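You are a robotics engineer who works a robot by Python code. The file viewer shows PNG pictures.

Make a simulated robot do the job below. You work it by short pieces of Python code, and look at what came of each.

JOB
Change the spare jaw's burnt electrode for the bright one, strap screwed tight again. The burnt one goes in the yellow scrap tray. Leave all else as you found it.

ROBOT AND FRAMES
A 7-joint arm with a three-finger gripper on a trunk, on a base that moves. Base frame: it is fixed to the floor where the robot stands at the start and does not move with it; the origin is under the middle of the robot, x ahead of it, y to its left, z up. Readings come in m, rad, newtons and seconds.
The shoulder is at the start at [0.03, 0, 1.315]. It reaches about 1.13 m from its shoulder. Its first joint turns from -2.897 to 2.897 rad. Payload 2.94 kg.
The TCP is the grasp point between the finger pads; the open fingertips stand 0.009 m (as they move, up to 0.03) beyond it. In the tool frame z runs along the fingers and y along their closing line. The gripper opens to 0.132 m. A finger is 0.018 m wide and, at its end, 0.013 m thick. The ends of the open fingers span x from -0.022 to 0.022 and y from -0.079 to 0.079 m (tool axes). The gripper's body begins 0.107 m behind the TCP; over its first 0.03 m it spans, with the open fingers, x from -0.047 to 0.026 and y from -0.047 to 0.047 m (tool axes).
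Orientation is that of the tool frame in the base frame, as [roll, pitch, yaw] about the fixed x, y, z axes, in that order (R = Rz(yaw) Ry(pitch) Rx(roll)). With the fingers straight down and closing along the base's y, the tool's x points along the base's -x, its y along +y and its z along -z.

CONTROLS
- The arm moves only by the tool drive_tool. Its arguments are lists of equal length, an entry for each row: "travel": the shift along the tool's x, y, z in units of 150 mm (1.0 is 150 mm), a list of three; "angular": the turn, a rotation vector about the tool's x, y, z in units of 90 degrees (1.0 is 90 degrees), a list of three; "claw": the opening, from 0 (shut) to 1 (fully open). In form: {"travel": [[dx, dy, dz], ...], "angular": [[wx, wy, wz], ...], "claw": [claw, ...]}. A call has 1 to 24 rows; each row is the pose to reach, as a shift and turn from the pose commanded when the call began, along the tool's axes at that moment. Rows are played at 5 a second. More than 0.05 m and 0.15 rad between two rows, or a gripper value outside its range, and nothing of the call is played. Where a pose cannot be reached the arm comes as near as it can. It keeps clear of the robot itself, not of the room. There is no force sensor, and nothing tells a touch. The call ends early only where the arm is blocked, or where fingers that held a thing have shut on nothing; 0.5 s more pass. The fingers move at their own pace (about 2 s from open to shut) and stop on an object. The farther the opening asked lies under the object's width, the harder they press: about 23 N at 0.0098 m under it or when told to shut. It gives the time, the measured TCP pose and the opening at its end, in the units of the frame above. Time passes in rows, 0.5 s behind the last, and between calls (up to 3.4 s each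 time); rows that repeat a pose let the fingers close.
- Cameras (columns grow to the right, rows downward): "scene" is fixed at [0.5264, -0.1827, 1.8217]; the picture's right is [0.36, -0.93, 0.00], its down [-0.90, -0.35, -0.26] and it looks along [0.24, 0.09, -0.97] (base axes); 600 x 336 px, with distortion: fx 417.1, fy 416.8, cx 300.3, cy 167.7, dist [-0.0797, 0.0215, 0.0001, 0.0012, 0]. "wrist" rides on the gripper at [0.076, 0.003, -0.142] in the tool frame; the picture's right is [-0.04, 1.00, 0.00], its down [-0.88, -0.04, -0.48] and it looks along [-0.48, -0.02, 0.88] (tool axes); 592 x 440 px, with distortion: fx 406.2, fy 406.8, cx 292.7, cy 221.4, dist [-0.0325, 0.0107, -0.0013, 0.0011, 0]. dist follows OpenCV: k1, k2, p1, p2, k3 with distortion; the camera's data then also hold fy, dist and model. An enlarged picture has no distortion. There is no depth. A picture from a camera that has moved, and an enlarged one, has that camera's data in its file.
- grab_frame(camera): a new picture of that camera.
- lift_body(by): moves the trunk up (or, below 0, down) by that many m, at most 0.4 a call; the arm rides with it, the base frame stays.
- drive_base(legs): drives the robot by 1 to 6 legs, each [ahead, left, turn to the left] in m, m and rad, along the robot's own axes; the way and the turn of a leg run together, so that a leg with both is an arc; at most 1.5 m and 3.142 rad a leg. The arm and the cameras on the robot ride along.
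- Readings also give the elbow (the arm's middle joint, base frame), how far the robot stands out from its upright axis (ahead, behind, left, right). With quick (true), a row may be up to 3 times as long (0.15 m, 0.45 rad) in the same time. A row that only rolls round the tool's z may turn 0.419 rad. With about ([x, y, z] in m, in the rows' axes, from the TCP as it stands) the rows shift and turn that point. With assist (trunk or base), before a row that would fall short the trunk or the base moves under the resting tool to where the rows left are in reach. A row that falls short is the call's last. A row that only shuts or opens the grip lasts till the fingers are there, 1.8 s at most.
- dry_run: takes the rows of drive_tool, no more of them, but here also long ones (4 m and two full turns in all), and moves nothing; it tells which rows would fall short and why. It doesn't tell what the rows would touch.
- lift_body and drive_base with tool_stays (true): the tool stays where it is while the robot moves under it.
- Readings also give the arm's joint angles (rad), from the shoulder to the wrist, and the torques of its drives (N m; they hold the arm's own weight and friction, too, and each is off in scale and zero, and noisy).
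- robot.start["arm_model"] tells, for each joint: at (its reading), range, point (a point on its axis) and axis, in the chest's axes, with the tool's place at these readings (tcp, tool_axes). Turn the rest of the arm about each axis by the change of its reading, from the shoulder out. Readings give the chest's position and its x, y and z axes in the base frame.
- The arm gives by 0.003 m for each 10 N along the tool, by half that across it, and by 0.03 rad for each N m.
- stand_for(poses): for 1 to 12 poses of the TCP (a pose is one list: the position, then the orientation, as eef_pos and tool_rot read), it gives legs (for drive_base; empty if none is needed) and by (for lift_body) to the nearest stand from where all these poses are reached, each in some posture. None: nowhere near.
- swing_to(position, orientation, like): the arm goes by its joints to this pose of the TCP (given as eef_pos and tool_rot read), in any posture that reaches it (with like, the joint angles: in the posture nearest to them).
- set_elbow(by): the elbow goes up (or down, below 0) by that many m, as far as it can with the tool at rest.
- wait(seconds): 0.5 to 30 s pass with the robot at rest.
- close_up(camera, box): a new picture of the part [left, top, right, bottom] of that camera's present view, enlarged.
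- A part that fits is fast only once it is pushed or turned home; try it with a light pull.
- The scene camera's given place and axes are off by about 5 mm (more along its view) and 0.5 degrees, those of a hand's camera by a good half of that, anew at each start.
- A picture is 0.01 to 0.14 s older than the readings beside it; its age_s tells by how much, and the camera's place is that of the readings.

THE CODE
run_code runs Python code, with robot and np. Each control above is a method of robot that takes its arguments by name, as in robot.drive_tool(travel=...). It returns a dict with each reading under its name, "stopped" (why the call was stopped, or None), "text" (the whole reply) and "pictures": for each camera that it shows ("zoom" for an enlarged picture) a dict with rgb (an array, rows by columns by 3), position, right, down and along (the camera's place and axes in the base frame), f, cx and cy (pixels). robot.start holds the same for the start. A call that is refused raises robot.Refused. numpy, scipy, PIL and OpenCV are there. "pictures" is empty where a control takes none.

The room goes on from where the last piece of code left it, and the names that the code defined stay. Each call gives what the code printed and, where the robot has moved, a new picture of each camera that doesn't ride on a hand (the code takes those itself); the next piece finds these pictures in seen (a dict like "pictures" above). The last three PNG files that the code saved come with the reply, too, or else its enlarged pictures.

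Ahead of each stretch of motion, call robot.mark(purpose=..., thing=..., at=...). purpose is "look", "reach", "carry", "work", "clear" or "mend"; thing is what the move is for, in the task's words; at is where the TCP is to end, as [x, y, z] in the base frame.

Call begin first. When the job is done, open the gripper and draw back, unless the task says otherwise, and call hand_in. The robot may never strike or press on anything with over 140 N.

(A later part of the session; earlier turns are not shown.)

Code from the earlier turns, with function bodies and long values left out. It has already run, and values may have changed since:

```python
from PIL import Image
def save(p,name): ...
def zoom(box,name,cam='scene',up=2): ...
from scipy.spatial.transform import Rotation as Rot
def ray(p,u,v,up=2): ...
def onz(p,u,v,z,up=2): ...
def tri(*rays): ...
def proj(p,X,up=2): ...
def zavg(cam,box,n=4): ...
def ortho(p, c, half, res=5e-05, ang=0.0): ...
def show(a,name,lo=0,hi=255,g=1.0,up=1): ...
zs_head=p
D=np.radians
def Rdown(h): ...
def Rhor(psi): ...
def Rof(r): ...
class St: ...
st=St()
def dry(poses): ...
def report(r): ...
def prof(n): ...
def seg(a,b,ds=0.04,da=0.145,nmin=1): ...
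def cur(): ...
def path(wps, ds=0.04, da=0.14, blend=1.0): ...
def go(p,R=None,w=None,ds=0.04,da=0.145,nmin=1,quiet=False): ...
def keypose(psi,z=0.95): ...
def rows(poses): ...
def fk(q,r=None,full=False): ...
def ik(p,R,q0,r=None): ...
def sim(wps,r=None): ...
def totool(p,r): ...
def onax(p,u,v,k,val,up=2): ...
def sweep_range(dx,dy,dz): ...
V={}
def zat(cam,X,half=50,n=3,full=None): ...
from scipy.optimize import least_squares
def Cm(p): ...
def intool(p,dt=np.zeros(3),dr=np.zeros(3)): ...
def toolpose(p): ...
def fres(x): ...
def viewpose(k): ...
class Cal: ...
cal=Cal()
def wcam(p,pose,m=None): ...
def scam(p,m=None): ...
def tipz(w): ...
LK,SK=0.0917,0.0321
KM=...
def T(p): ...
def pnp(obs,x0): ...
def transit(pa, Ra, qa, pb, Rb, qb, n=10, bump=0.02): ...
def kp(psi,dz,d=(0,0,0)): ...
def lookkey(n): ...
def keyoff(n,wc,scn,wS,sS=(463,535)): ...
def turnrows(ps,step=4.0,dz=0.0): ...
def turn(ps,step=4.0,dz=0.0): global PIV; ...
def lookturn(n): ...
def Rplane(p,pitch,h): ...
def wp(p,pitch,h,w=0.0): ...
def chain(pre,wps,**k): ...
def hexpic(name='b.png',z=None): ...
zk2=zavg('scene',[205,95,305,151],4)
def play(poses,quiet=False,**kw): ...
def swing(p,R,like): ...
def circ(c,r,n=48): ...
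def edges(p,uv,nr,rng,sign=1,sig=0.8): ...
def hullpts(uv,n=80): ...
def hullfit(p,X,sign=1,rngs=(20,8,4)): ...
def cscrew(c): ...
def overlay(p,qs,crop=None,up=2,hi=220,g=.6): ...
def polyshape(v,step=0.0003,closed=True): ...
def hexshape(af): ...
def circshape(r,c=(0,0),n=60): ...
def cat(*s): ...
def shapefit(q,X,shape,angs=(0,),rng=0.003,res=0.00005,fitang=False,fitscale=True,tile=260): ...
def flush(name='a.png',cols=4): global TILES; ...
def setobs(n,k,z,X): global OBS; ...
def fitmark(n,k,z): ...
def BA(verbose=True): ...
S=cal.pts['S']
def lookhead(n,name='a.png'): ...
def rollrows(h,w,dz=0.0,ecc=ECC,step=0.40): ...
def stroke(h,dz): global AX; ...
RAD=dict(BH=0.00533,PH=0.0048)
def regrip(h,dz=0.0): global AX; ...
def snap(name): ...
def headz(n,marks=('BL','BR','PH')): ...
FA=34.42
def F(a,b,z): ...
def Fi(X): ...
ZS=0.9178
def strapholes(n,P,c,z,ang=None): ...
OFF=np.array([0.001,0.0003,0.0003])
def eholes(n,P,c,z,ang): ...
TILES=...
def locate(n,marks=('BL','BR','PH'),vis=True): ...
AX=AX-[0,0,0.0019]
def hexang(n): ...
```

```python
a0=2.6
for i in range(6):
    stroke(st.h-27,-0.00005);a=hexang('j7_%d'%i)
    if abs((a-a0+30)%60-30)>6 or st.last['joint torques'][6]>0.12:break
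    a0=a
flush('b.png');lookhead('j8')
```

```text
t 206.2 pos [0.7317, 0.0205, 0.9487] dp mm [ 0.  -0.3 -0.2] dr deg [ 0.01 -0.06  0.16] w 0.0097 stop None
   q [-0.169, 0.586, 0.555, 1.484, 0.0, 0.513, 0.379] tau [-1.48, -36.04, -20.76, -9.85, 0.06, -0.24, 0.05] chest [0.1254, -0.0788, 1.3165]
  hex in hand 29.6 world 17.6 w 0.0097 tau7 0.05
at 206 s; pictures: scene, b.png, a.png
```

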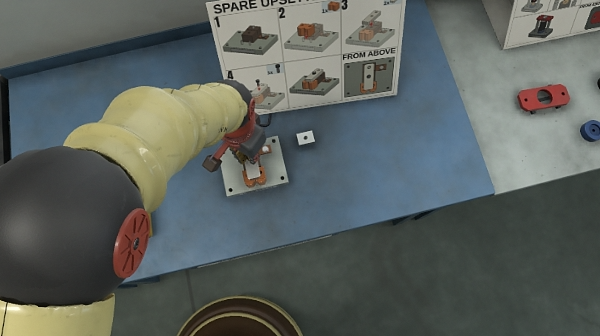

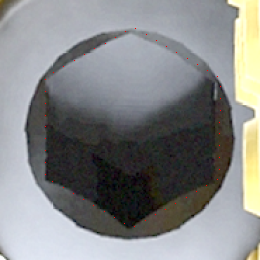

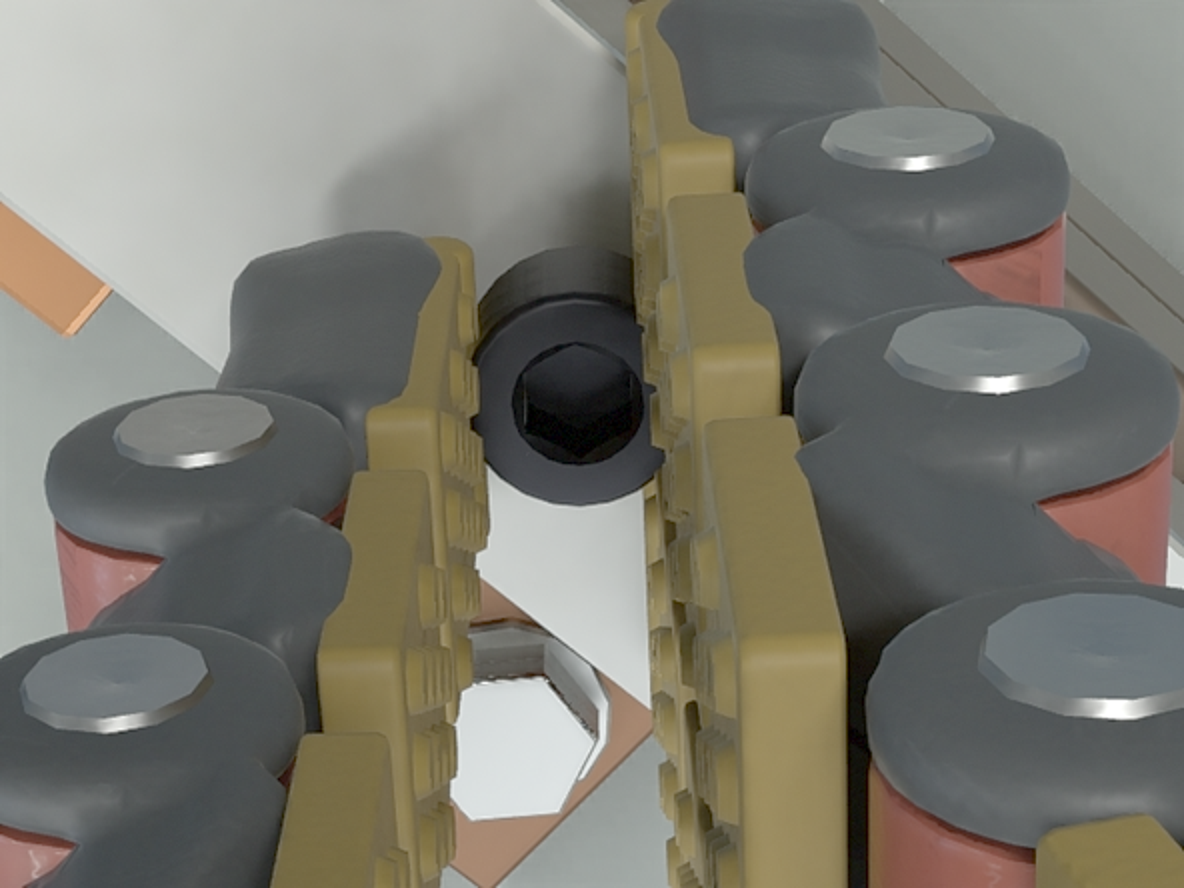

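```python
show(V['e0']['key']['avg'],'a.png',0,200,.6,2)
qb0=wcam(V['b0']['key'],viewpose('b0'));zk_=cal.zt+0.006
print(onz(scam(zk2),335,315,zk_),onz(scam(zk2),554,340,zk_));print(onz(qb0,637,813,zk_),onz(qb0,593,345,zk_))
Ka,Kb=onz(scam(zk2),335,315,zk_),onz(scam(zk2),554,340,zk_);ek=(Kb-Ka)/np.linalg.norm(Kb-Ka);KA=np.degrees(np.arctan2(ek[1],ek[0]))%360;print(KA)
p0=onz(scam(zk2),345,281,cal.zt+0.002);p1=onz(scam(zk2),1199,157,cal.zt+0.002);e=(p1-p0)/np.linalg.norm(p1-p0);nS=np.array([-e[1],e[0],0]);SH=(p0,nS,0.577)
for s in(0,0.02,0.035,0.045,0.055,0.07):print(s,(p0-(Ka+s*ek))@nS,Fi(Ka+s*ek))
print(tri(ray(scam(zk2),345,281),ray(qb0,522,801)))
show(V['j8']['full']['rgb'],'b.png',up=2)
```

```text
[0.8191 0.1134 0.8546] [0.8305 0.0679 0.8546]
[0.8191 0.113  0.8546] [0.8309 0.0676 0.8546]
284.08263539283877
0 0.0089535705897393 [0.1231 0.0272 0.8546]
0.02 0.01437946490208194 [0.1162 0.0085 0.8546]
0.035 0.01844888563633884 [ 0.1109 -0.0056  0.8546]
0.045 0.02116183279251021 [ 0.1075 -0.015   0.8546]
0.055 0.02387477994868148 [ 0.104  -0.0243  0.8546]
0.07 0.02794420068293839 [ 0.0988 -0.0384  0.8546]
(array([0.8274, 0.1149, 0.8534]), [np.float64(0.00011305207224184573), np.float64(0.00011305207224200689)])
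at 206 s; pictures: a.png, b.png
```

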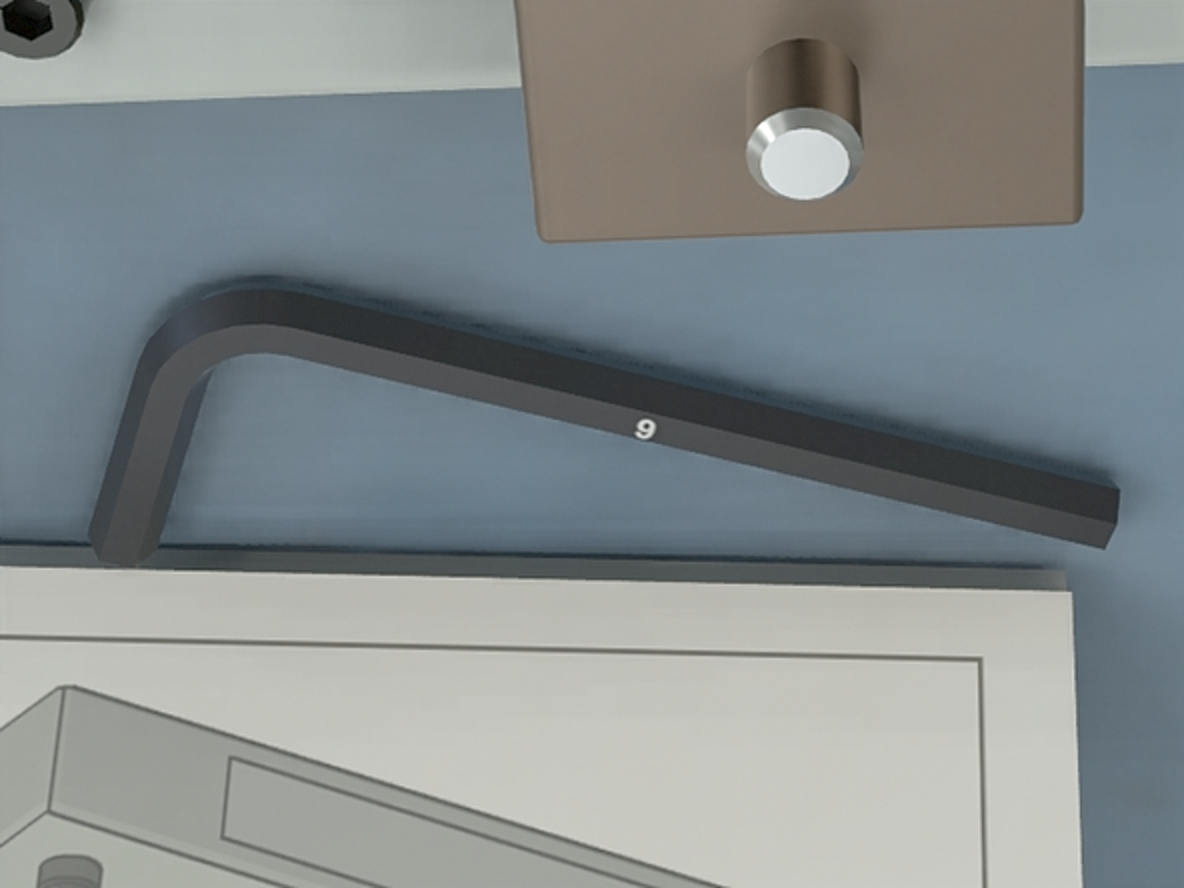

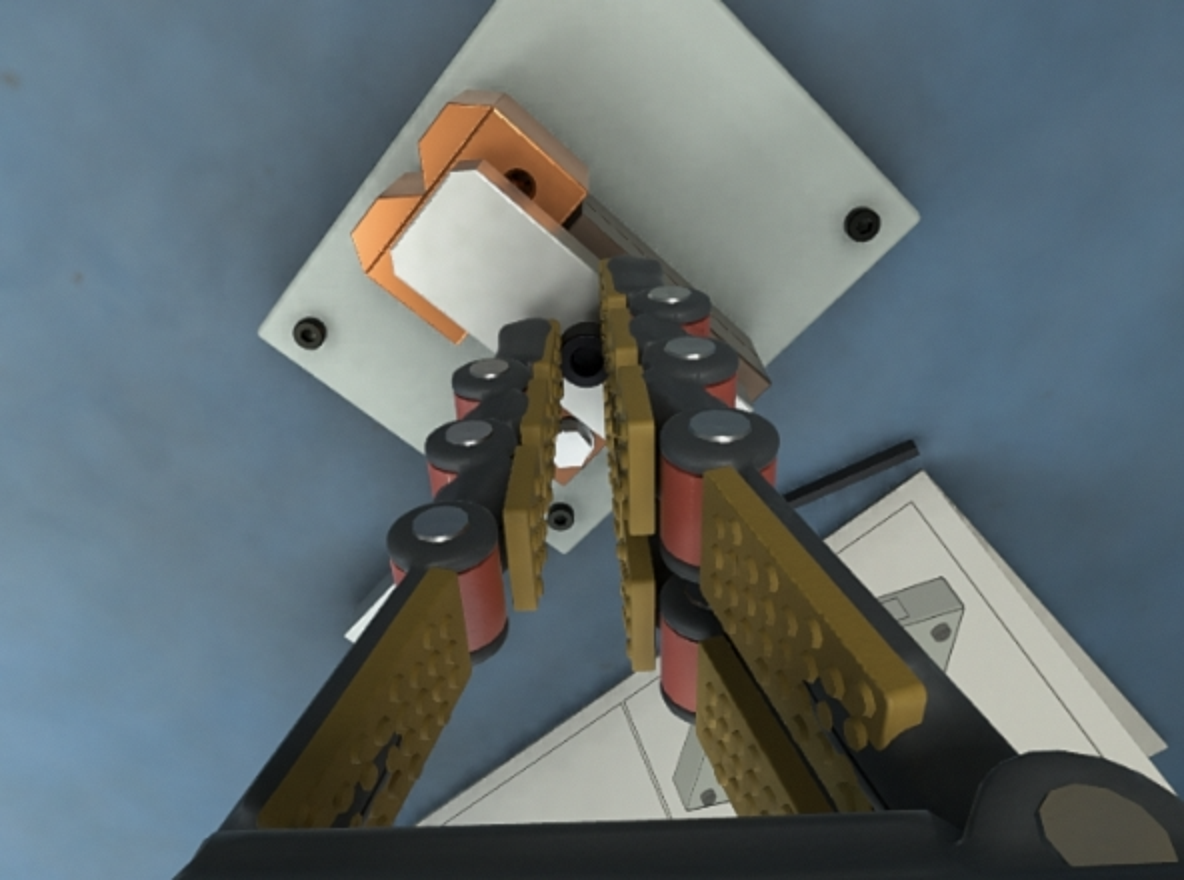

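```python
RK=Rdown(284.3);KG=Ka+0.055*ek+0.0015*RK[:,1]-OFF;KG[2]=0.8765
robot.mark(purpose='clear',thing='strap screw',at=(st.p+[0,0,0.02]).tolist())
play([(st.p.copy(),st.R,0.02)],quiet=True)
robot.mark(purpose='mend',thing='pick up the hex key that slipped',at=KG.tolist())
W=[(st.p+[0,0,0.022],st.R,0.02),(np.r_[(st.p*.5+KG*.5)[:2],0.975],Rdown(225),0.015),(np.r_[KG[:2],0.945],RK,0.015),(np.r_[KG[:2],0.894],RK,0.015)]
play(path(W,ds=0.02))
snap('k0');show(V['k0']['full']['rgb'],'c.png',up=2)
V['k0']['a']=zavg('wrist',[170,70,410,250],3);show(V['k0']['a']['avg'],'a.png',0,200,.6,2)
```

```text
t 211.6 pos [0.8298, 0.06, 0.8938] dp mm [-0.2  0.6 -0.2] dr deg [-0.03 -0.1  -0.04] w 0.016 stop None
   q [-0.201, 0.895, 0.443, 1.141, -0.002, 0.654, -1.616] tau [0.02, -42.54, -21.38, -10.51, -0.28, -0.02, -0.06] chest [0.1264, -0.0784, 1.3161]
at 212 s; pictures: scene, c.png, a.png
```

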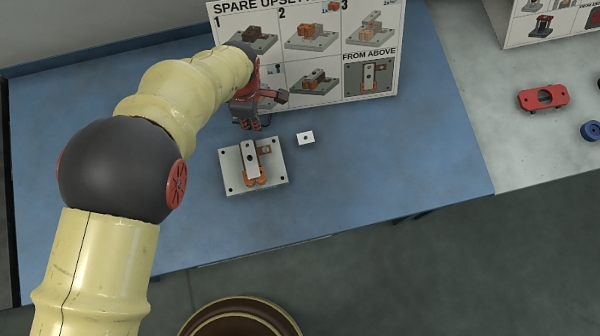

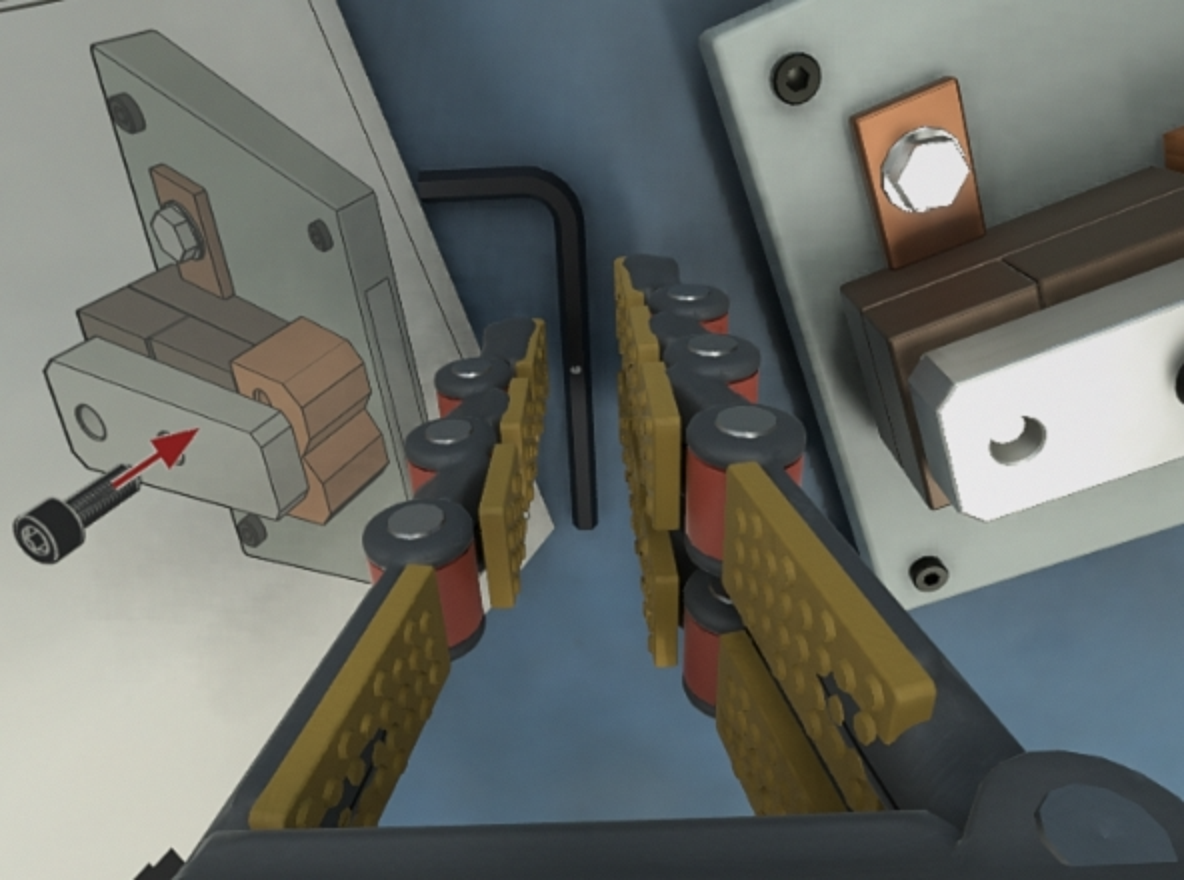

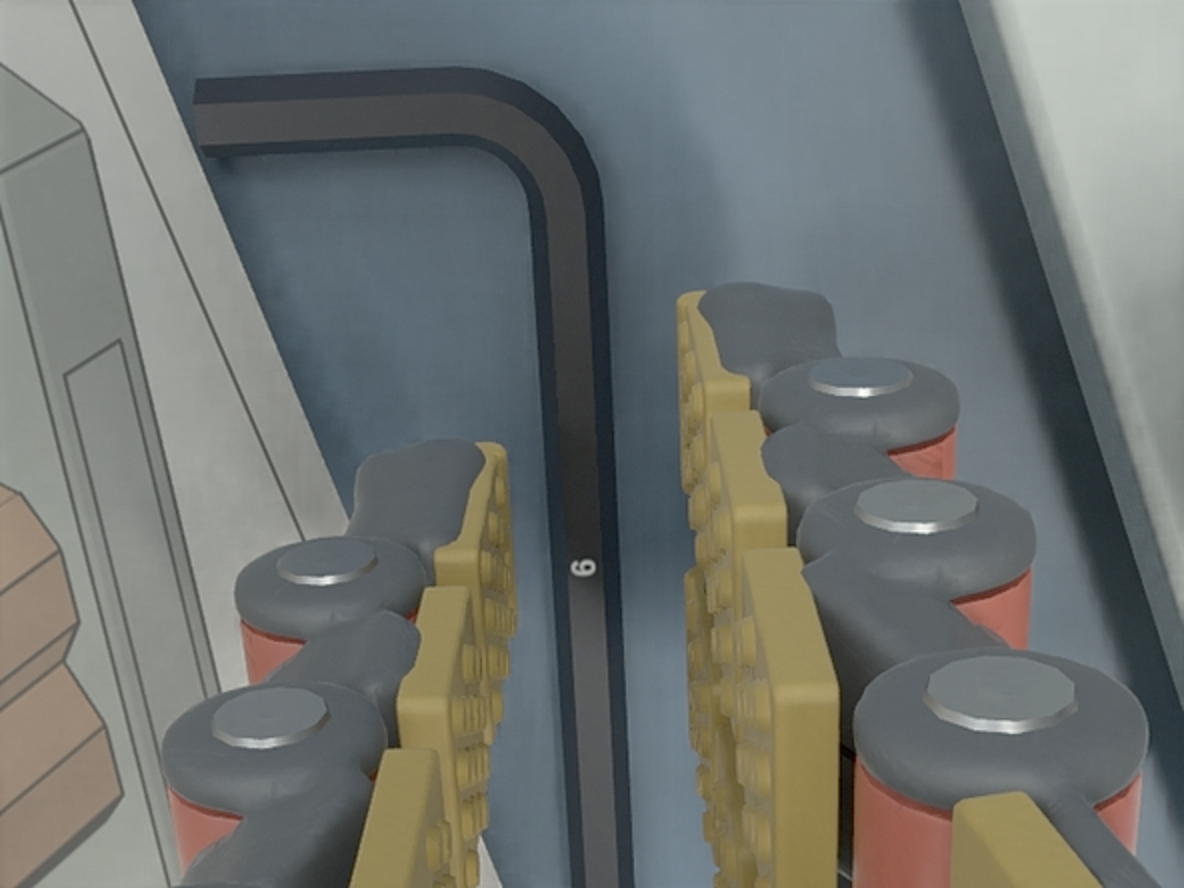

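```python
P=locate('k0l',('BL','BR'));TILES=[]
a=T(V['k0']['a']);f=T(V['k0']['full'])
xk=pnp([(KM['K1'],f,585,529),(KM['K2'],a,583,568),(KM['c0'],a,197,79),(KM['c1'],a,193,104),(KM['c2'],a,199,145)],[-.055,0,.042,0,0,0])
print('table in tool',P[0][2]-cal.zt)
q=wcam(V['k0']['a'],P)
E=[P[1].T@(onz(q,*uv,0.8534)-P[0]) for uv in[(135,0),(347,515),(500,886)]];print(E,np.interp(-0.009,[e[0] for e in E[::-1]],[e[1] for e in E[::-1]]))
print([P[1].T@(onz(q,*uv,cal.zt+0.006)-P[0]) for uv in[(583,568),(567,215),(600,886)]])
zs_now=zavg('scene',[225,143,275,171],8)
for z in(zs_head,zs_now):
    X,_,s=shapefit(scam(z),S,cat(circshape(0.00375),circshape(0.0064)),rng=0.001);Y,_,s2=shapefit(scam(z),F(-0.0477,0,ZS),polyshape([(0.02,0.0148),(0.004,0.0148),(0,0.0108),(0,-0.0108),(0.004,-0.0148),(0.02,-0.0148)],closed=False),[FA],rng=0.001,fitscale=False,fitang=True);print(Fi(X)*1e3,s,Fi(Y)*1e3)
TILES=[]
show(np.hstack([ortho(scam(z),S,0.009,0.00003) for z in(zs_head,zs_now)]),'a.png',0,70,.8)
show(np.vstack([zs_head['avg'],zs_now['avg']]),'b.png',0,200,.6,1)
```

```text
hand [0.8305 0.0597 0.8944] -cmd mm [0.5 0.3 0.4] res [ 0.3  0.1 -0.2 -0.1]
t [-0.0554 -0.0018  0.0431] rot [-0.4246  0.5657 -0.165 ] res [ 0.4  0.2 -0.3 -0.  -0.3 -0.8  0.4  1.   0.1 -0.2]
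table in tool 0.04575321335814042
[array([ 0.0467, -0.0383,  0.041 ]), array([-0.0021, -0.025 ,  0.041 ]), array([-0.0461, -0.0129,  0.0409])] -0.02310594202000209
[array([-0.0083, -0.0019,  0.0397]), array([ 0.0266, -0.0016,  0.0398]), array([-0.0458, -0.002 ,  0.0397])]
[ -0.2082   0.1513 925.4115] 1.0161730244630325 [-40.4744  -0.8931 917.8   ]
[ -0.2057   0.1587 925.4115] 1.0159631696435616 [-45.403   -0.2227 917.8   ]
at 212 s; pictures: a.png, b.png
```

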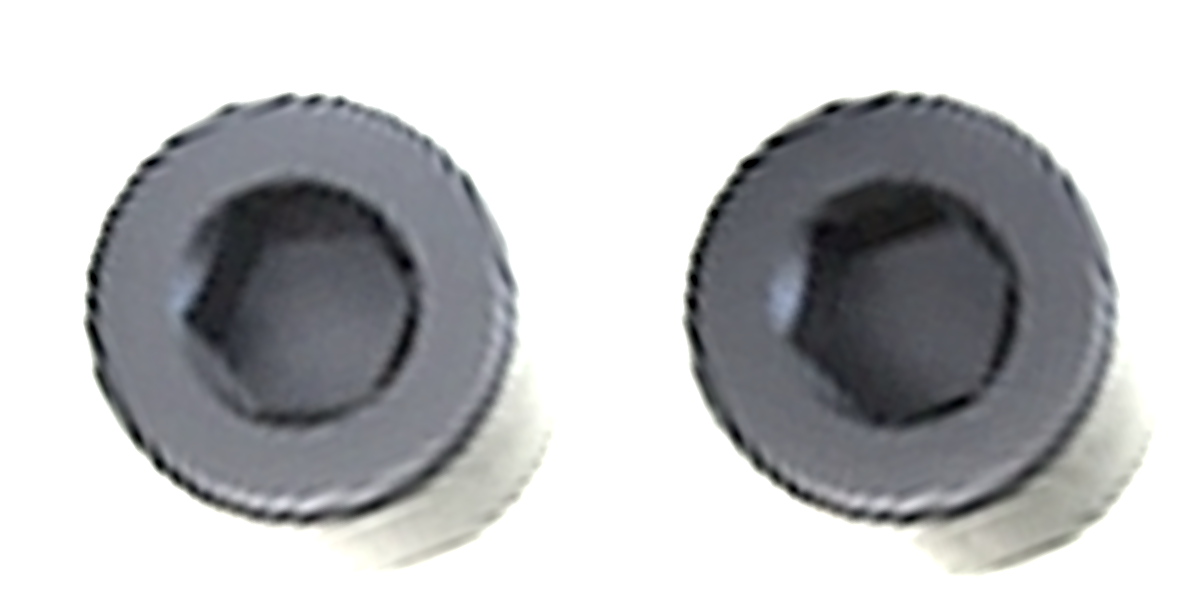

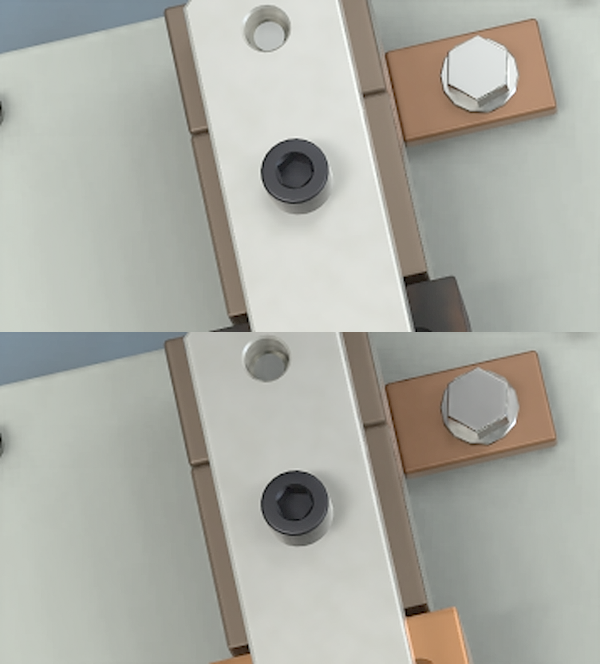

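```python
pg=st.p+st.R@np.array([0,0.0,0.0183])
play(seg(cur(),(pg,st.R,0.015),ds=0.007)+[(pg,st.R,0.0)])
snap('k1');V['k1']['load']=True;show(V['k1']['full']['rgb'],'c.png',up=2)
V['k1']['a']=zavg('wrist',[160,80,440,288],3);show(V['k1']['a']['avg'],'a.png',0,200,.6,2)
```

```text
t 213.7 pos [0.8305, 0.0597, 0.8782] dp mm [0.5 0.3 2.5] dr deg [-0.03 -0.1  -0.04] w 0.0076 stop None
   q [-0.201, 0.929, 0.445, 1.119, 0.0, 0.642, -1.616] tau [0.65, -40.1, -19.96, -8.66, -0.05, 0.23, -0.17] chest [0.1262, -0.0786, 1.3161]
at 214 s; pictures: scene, c.png, a.png
```

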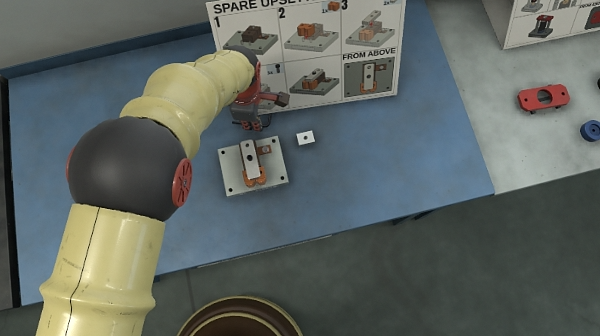

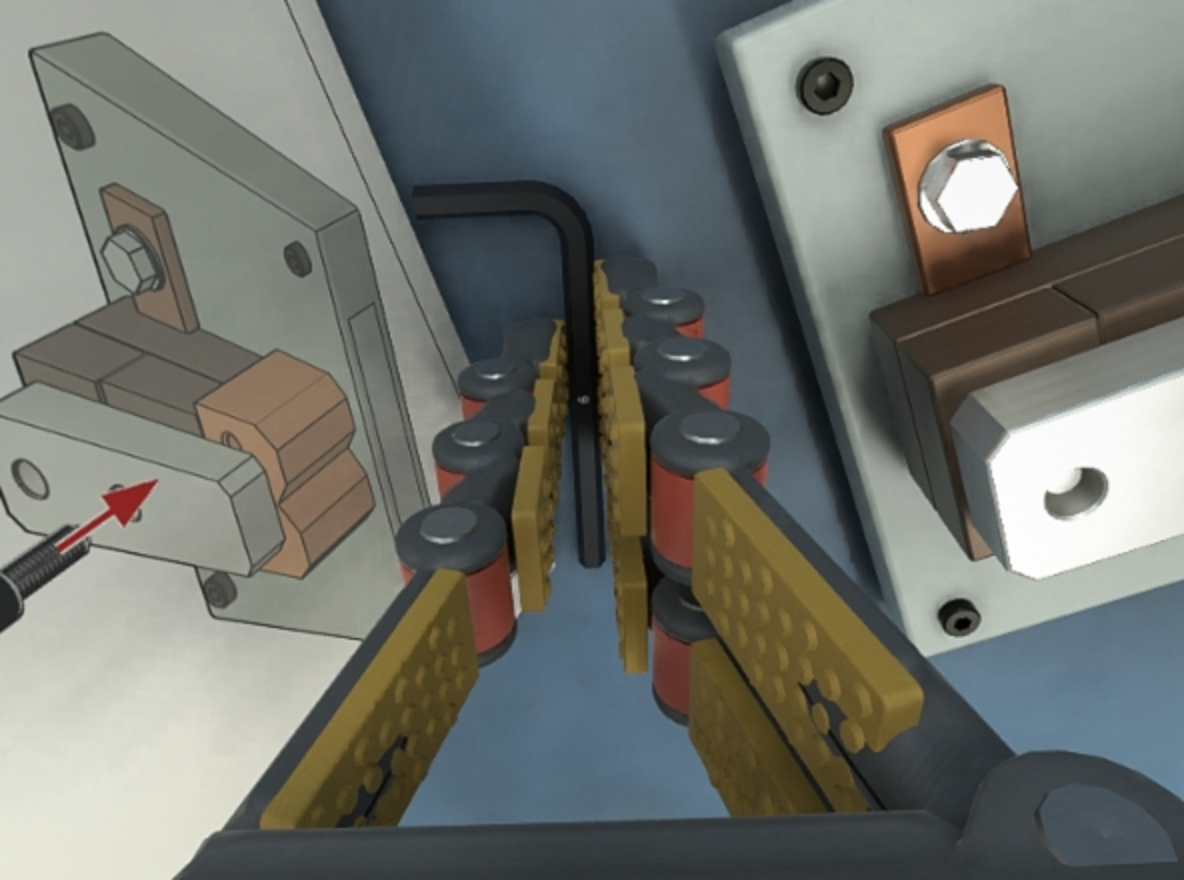

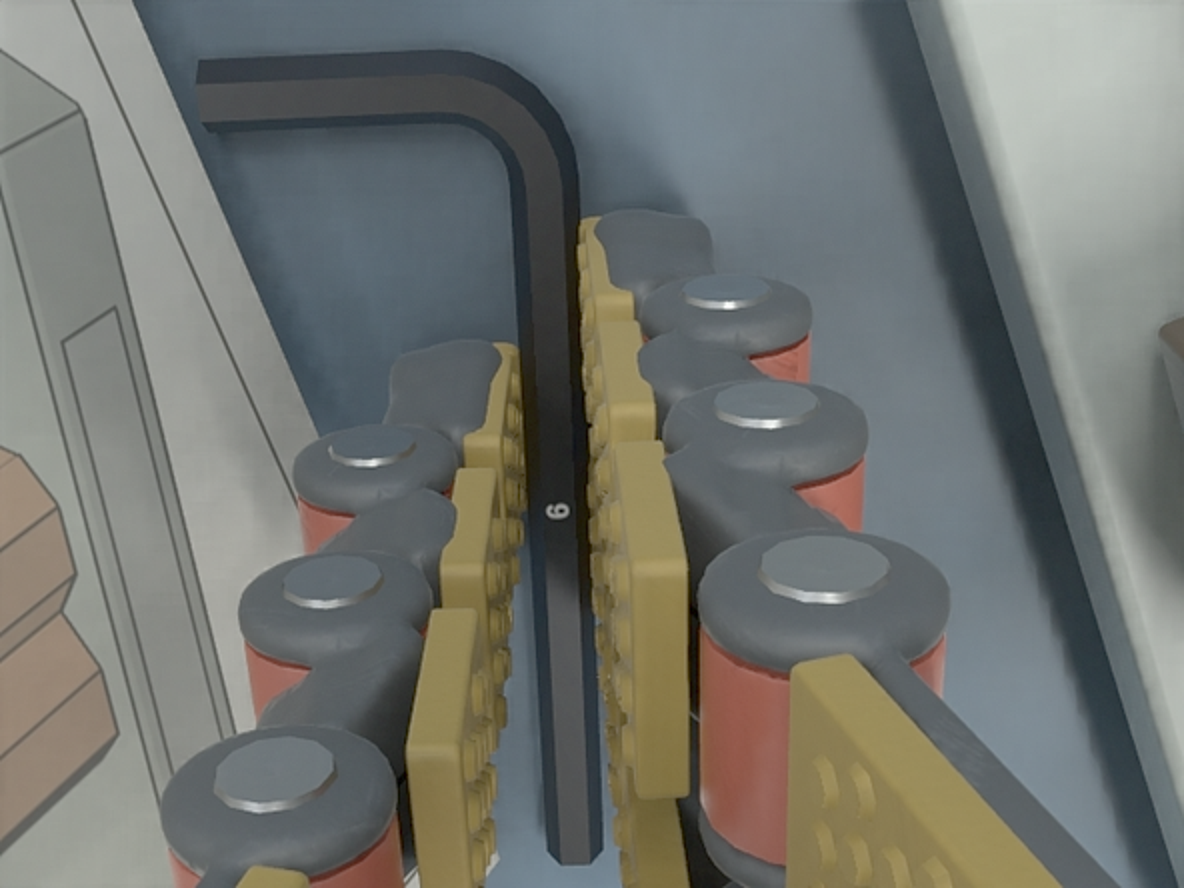

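```python
a=T(V['k1']['a'])
xk=pnp([(KM['K1'],a,576,864),(KM['K2'],a,557,511),(KM['e0'],a,547,849),(KM['e1'],a,603,848),(KM['c0'],a,199,60),(KM['c1'],a,195,85),(KM['c2'],a,202,122)],[-.055,0,.026,0,0,0])
KT=xk[:3]+Rot.from_rotvec(xk[3:]*[0,1,1]).apply([LK,-SK,0]);print(KT)
def pitchrows(pa,pb,pa_pitch,pb_pitch,ha,hb,yawa,yawb,n,w=0.0,bump=0.0):
    out=[]
    for t in prof(n):
        p=pa+(pb-pa)*t+[0,0,bump*np.sin(np.pi*t)];pit=pa_pitch+(pb_pitch-pa_pitch)*t;u=np.clip((pit-42)/48,0,1)
        yaw=(yawb if pb_pitch>pa_pitch else yawa)*u*u*(3-2*u)
        out.append((p,Rot.from_euler('z',D(yaw)).as_matrix()@Rplane(p,pit,ha+(hb-ha)*t),w))
    return out
def az(p):return np.degrees(np.arctan2(p[1]+0.0785,p[0]-0.1515))
PSI=17.6;Rb=Rhor(PSI);pb=S+[0,0,0.022]-Rb@KT
pm=np.array([0.775,0.03,0.99])
pre=[(st.p+st.R[:,1]*y+[0,0,d],st.R,0.0) for y,d in[(0.0005,0.003),(0.002,0.009),(0.003,0.02)]]
P1=chain(pre,[(st.p+[-0.004,0,0.075],st.R,0.0),(np.array([0.81,0.05,0.985]),Rdown(235),0.0),wp(pm,0,140)],ds=0.025,da=0.147)
P2=pitchrows(pm,pb,0,90,140,90,0,PSI-az(pb),17,bump=0.008)
def steps(P):return max(Rot.from_matrix(a[1].T@b[1]).magnitude() for a,b in zip(P[:-1],P[1:]))
print(len(P1),steps(P1+P2),pb,Rot.from_matrix(P2[-1][1].T@Rb).magnitude())
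for p,R,w in (P1+P2)[3::2]:
    pts=np.array([p+R@k for k in(KT,[-.055,0,.026],[.037,0,.026],[.022,.016,.03],[-.022,.016,.03])]);print(p,pts[:,2].min().round(3),((pts-SH[0])@SH[1]-0.577*(pts[:,2]-0.853)).max().round(3))
r=dry([P1[5],P1[12],P1[-1]]+P2)
```

```text
t [-0.0554 -0.0001  0.0258] rot [-0.1444  0.0932 -0.0684] res [-0.5 -0.3 -0.1  0.1 -0.   0.7  0.6 -0.4  0.  -0.1  0.8  0.  -0.8 -0. ]
[ 0.0362 -0.0324  0.0257]
24 0.1405111032076396 [ 0.7194 -0.0209  0.9798] 1.8134694669051022e-16
[0.8269 0.0588 0.9037] 0.874 -0.022
[0.8258 0.059  0.9405] 0.911 -0.045
[0.8216 0.0568 0.9602] 0.93 -0.055
[0.8163 0.0537 0.9714] 0.941 -0.055
[0.811  0.0506 0.982 ] 0.952 -0.058
[0.8048 0.047  0.9857] 0.956 -0.062
[0.7982 0.0432 0.9867] 0.957 -0.069
[0.7915 0.0395 0.9876] 0.958 -0.081
[0.7849 0.0357 0.9886] 0.959 -0.096
[0.7783 0.0319 0.9895] 0.96 -0.115
[0.775 0.03  0.99 ] 0.96 -0.125
[0.7713 0.0266 0.991 ] 0.96 -0.131
[0.7639 0.0198 0.9927] 0.953 -0.142
[0.7565 0.013  0.9935] 0.948 -0.155
[0.7491 0.0062 0.9932] 0.944 -0.161
[ 0.7416 -0.0005  0.9915] 0.942 -0.17
[ 0.7342 -0.0073  0.9884] 0.942 -0.179
[ 0.7268 -0.0141  0.9844] 0.944 -0.18
[ 0.7206 -0.0198  0.9806] 0.947 -0.183
every row is in reach
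at 214 s; pictures: scene
```

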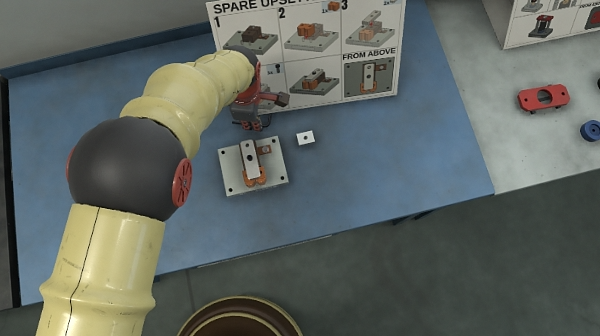

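```python
robot.mark(purpose='carry',thing='hex key to the strap screw',at=(pb-[0,0,0.027]).tolist())
play(P1); assert st.last['gripper_width']>0.005
r=dry(P2); assert 'every row' in r['text']
play(P2)
snap('k2');show(V['k2']['full']['rgb'],'c.png',up=2)
V['k2']['a']=zavg('wrist',[115,55,245,152],4);show(V['k2']['a']['avg'],'a.png',0,120,.6,2)
V['k2']['s']=zavg('scene',[235,138,285,166],6);show(V['k2']['s']['avg'][140:300,100:260],'b.png',0,140,.6,6)
```

```text
t 218.8 pos [0.7751, 0.0295, 0.9903] dp mm [ 0.1 -0.5  0.3] dr deg [-0.02  0.14  0.24] w 0.0076 stop None
   q [-0.173, 0.604, 0.503, 1.379, -0.003, 0.653, 0.702] tau [1.09, -36.34, -21.28, -11.42, -0.02, 0.07, -0.19] chest [0.1267, -0.0776, 1.3168]
every row is in reach
t 222.9 pos [0.7206, -0.0217, 0.9803] dp mm [ 1.2 -0.8  0.5] dr deg [-0.02  0.07  0.12] w 0.0076 stop None
   q [0.077, 0.572, 1.309, 1.382, -0.387, -1.688, 1.524] tau [1.54, -26.24, -14.81, -1.31, -0.5, -2.49, -0.13] chest [0.1245, -0.0787, 1.3162]
at 223 s; pictures: scene, c.png, a.png, b.png
```

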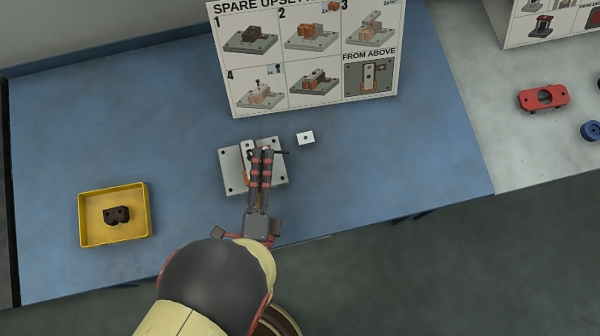

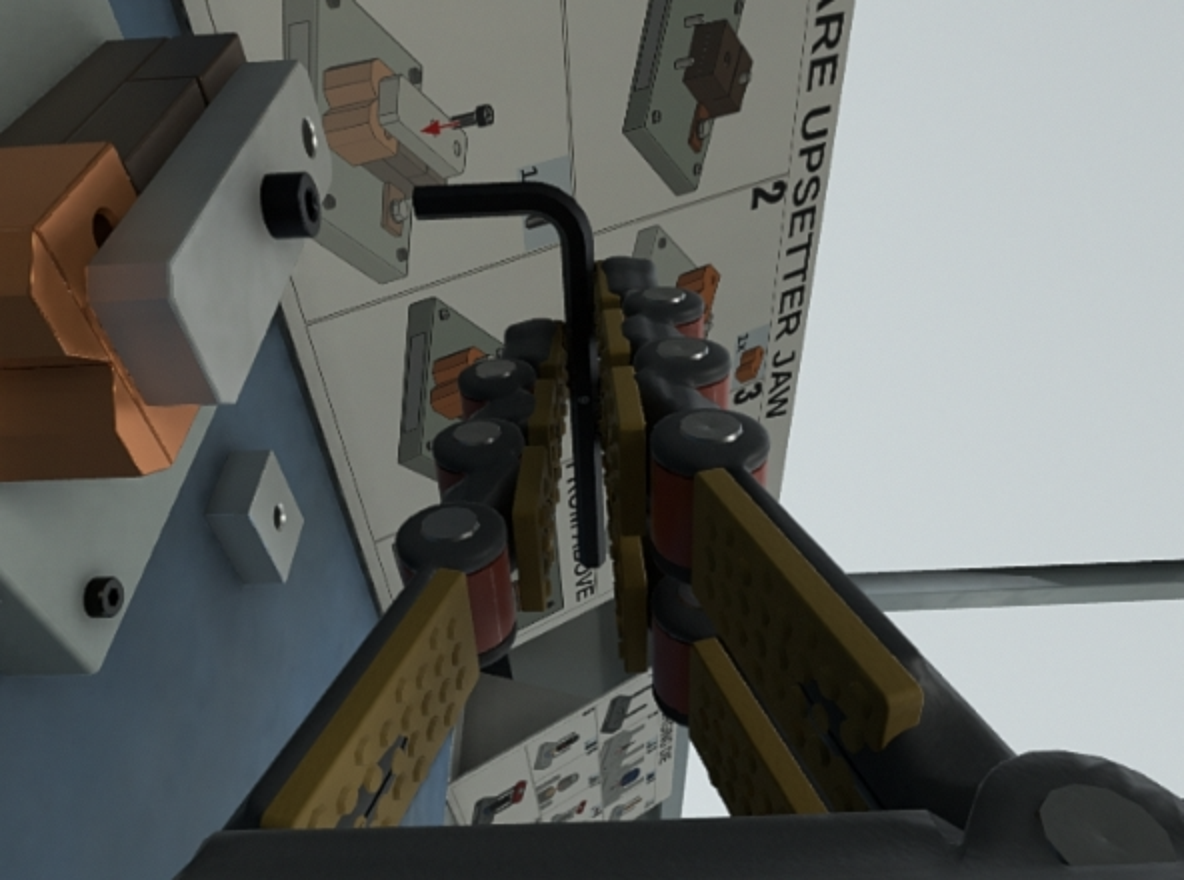

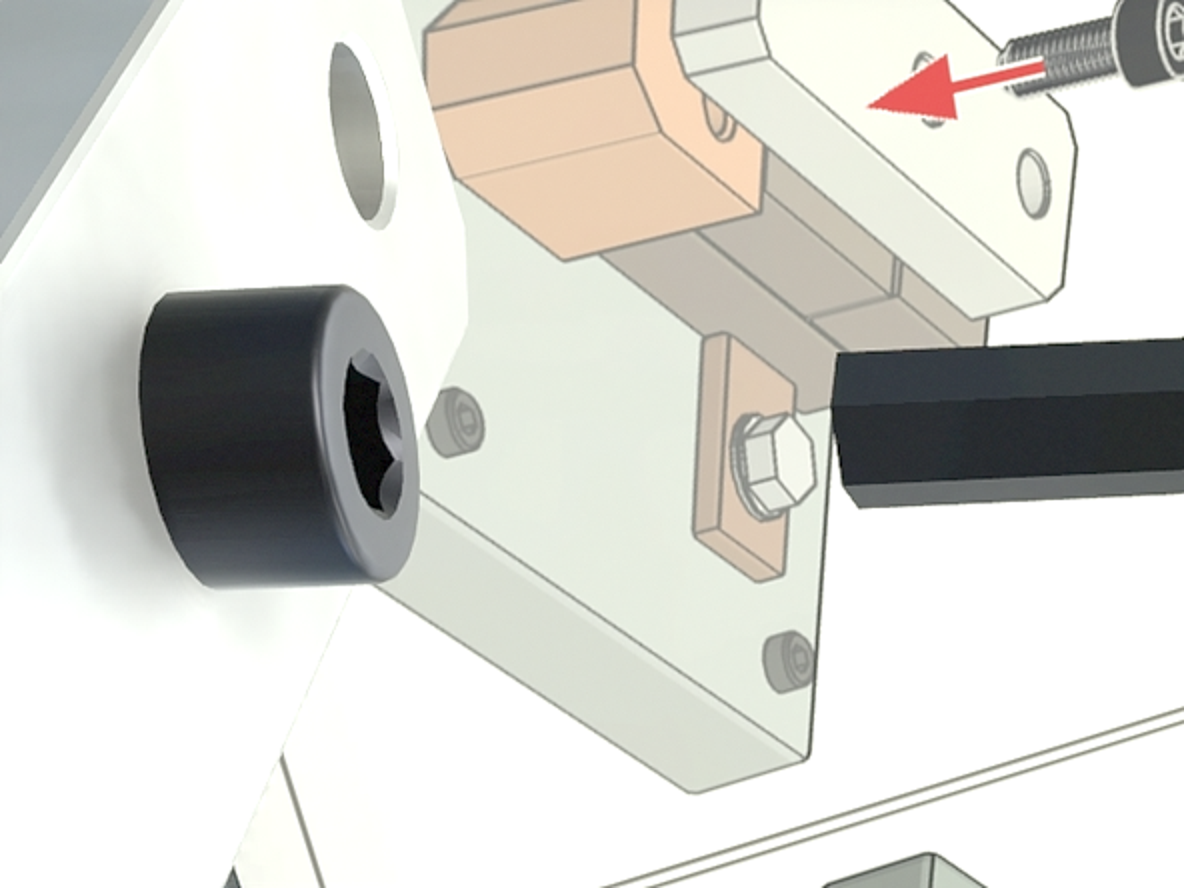

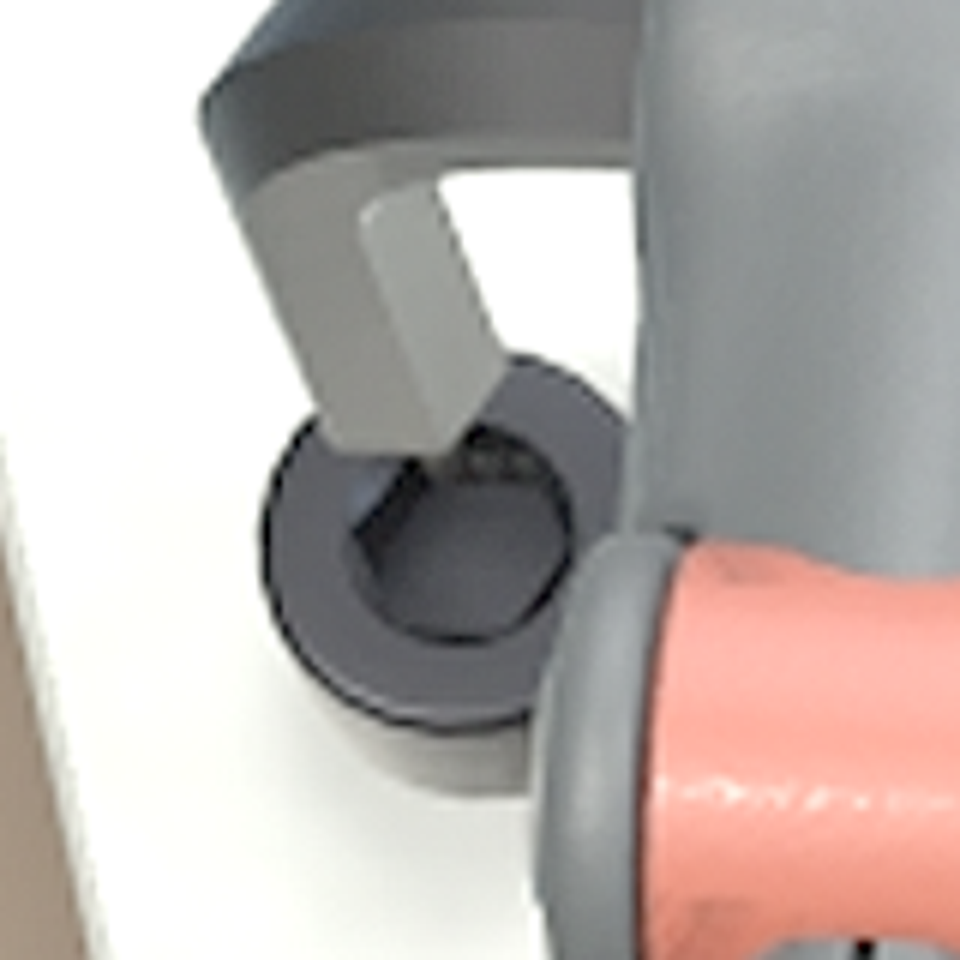

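```python
c=keyoff('k2',[(831,406),(844,486),(860,508)],[(333,450),(449,455),(507,363)],(374,435))
q=wcam(V['k2']['a'],viewpose('k2'));C0=onz(q,374,435,S[2])
for uv in[(355,360),(381,383),(397,460),(386,513)]:
    d=onz(q,*uv,S[2]-0.0002)-C0;print(np.degrees(np.arctan2(d[1],d[0])),np.linalg.norm(d[:2]))
play(seg(cur(),(st.p+st.R@np.array([-c[0],-(c[1]-0.0015),-c[2]]),st.R,0.0),ds=0.007))
def lookkey(n):
    snap(n)
    V[n]['a']=zavg('wrist',[170,72,250,132],4);show(V[n]['a']['avg'],'a.png',0,120,.6,2)
    V[n]['s']=zavg('scene',[235,138,285,166],6);show(V[n]['s']['avg'][140:300,100:260],'b.png',0,140,.6,6)
lookkey('k3')
```

```text
gap 0.0002254603241871144
[-0.69 21.53 -0.56] 0.0001511014719038085
[-0.73 21.58 -0.49] 0.0002131145081383762
[-0.68 21.51 -0.44] 0.00013492278452311996
tip in tool [ 0.0364 -0.032   0.0242]
106.29749501872287 0.0033379664812017824
47.97994506626024 0.003440555088842229
-12.812265996854299 0.0035401273908566675
-71.17043611734326 0.003555334270220442
t 224.2 pos [0.7196, -0.0201, 0.9617] dp mm [-0.1 -0.   2. ] dr deg [-0.    0.19  0.12] w 0.0076 stop None
   q [0.073, 0.621, 1.326, 1.319, -0.384, -1.688, 1.524] tau [0.55, -27.51, -13.24, -3.3, -0.15, -2.5, -0.17] chest [0.1241, -0.0787, 1.3162]
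at 224 s; pictures: scene, a.png, b.png
```

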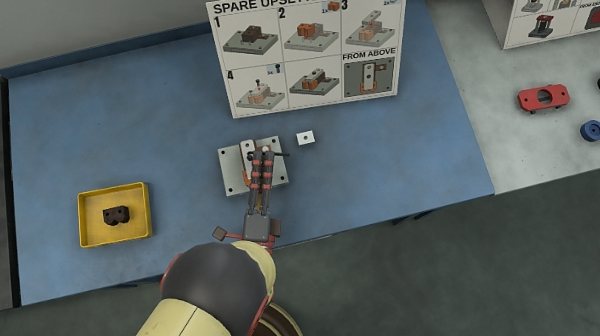

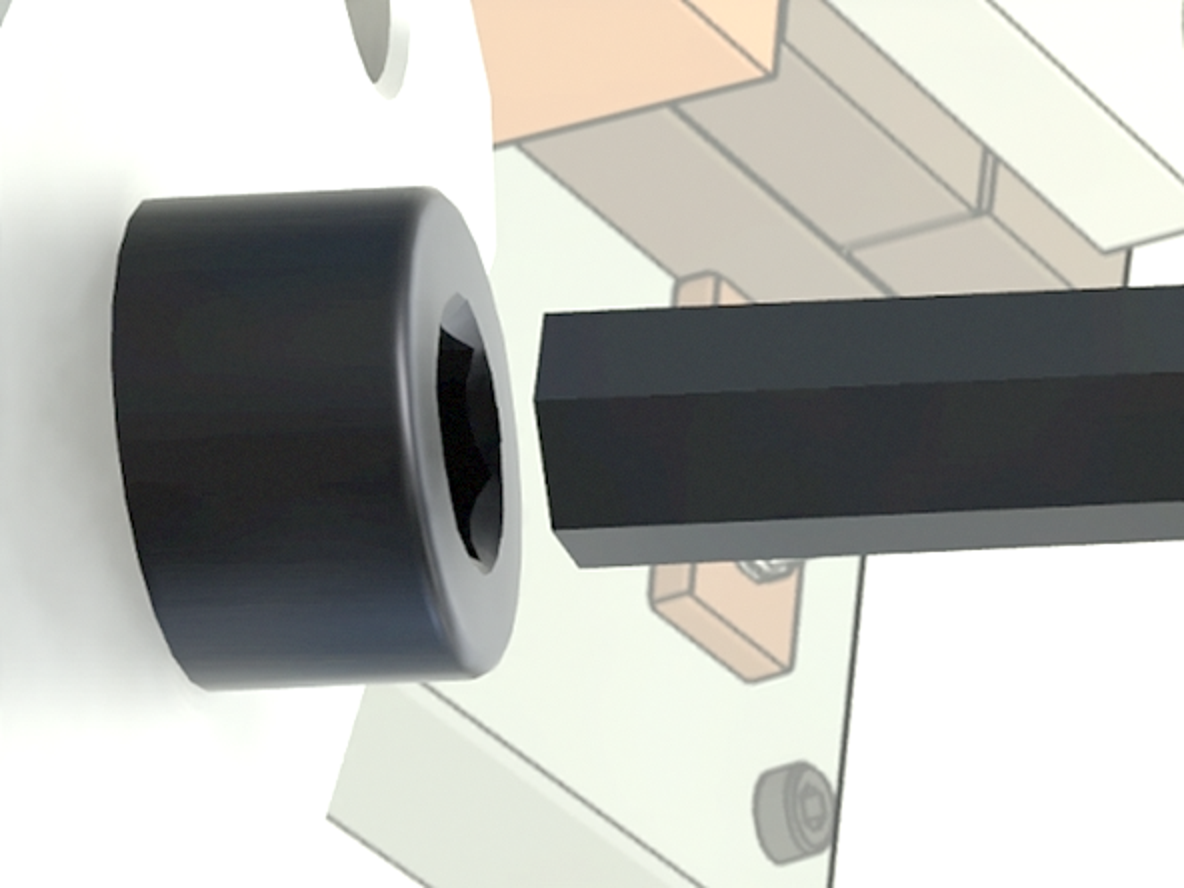

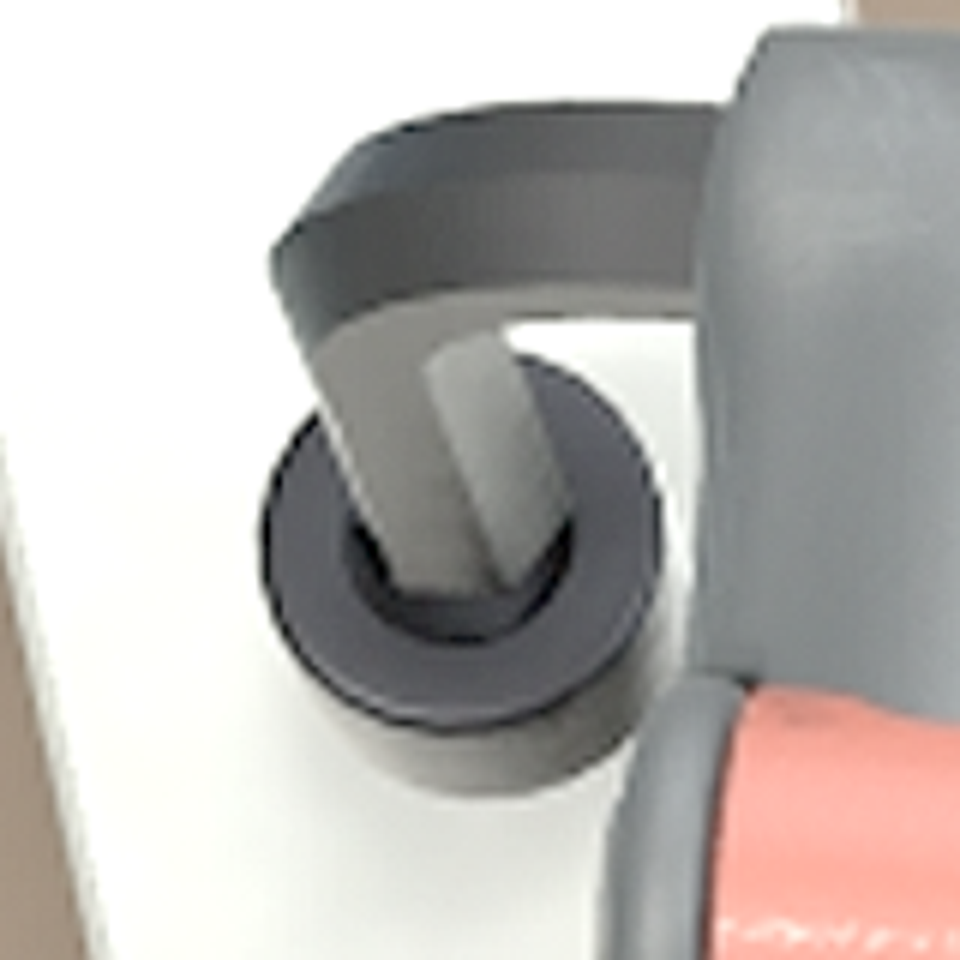

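```python
c=keyoff('k3',[(534,401),(554,529),(579,568)],[(398,591),(514,596),(573,504)],(470,433))
robot.mark(purpose='work',thing='hex key into the strap screw',at=(st.p-[0,0,0.007]).tolist())
p0=st.p+st.R@np.array([-c[0],0,-c[2]])
play([(p0-[0,0,d],st.R,0.0) for d in(0.001,0.002,0.003,0.004,0.0053,0.0065,c[1]+0.0049)]); lookkey('k4')
```

```text
gap 0.0005034479723719824
[-0.41  2.48  0.27] 0.00038980804383617374
[-0.41  2.5   0.4 ] 0.0005070715792159025
[-0.47  2.37  0.51] 0.00040519804190224123
tip in tool [ 0.0362 -0.0322  0.0252]
t 226.0 pos [0.719, -0.0211, 0.9532] dp mm [-0.2 -1.3  0.8] dr deg [-0.    0.19  0.12] w 0.0076 stop None
   q [0.072, 0.644, 1.326, 1.3, -0.382, -1.691, 1.522] tau [0.52, -26.97, -12.87, -2.52, -0.36, -1.95, -0.12] chest [0.124, -0.079, 1.3162]
at 226 s; pictures: scene, a.png, b.png
```

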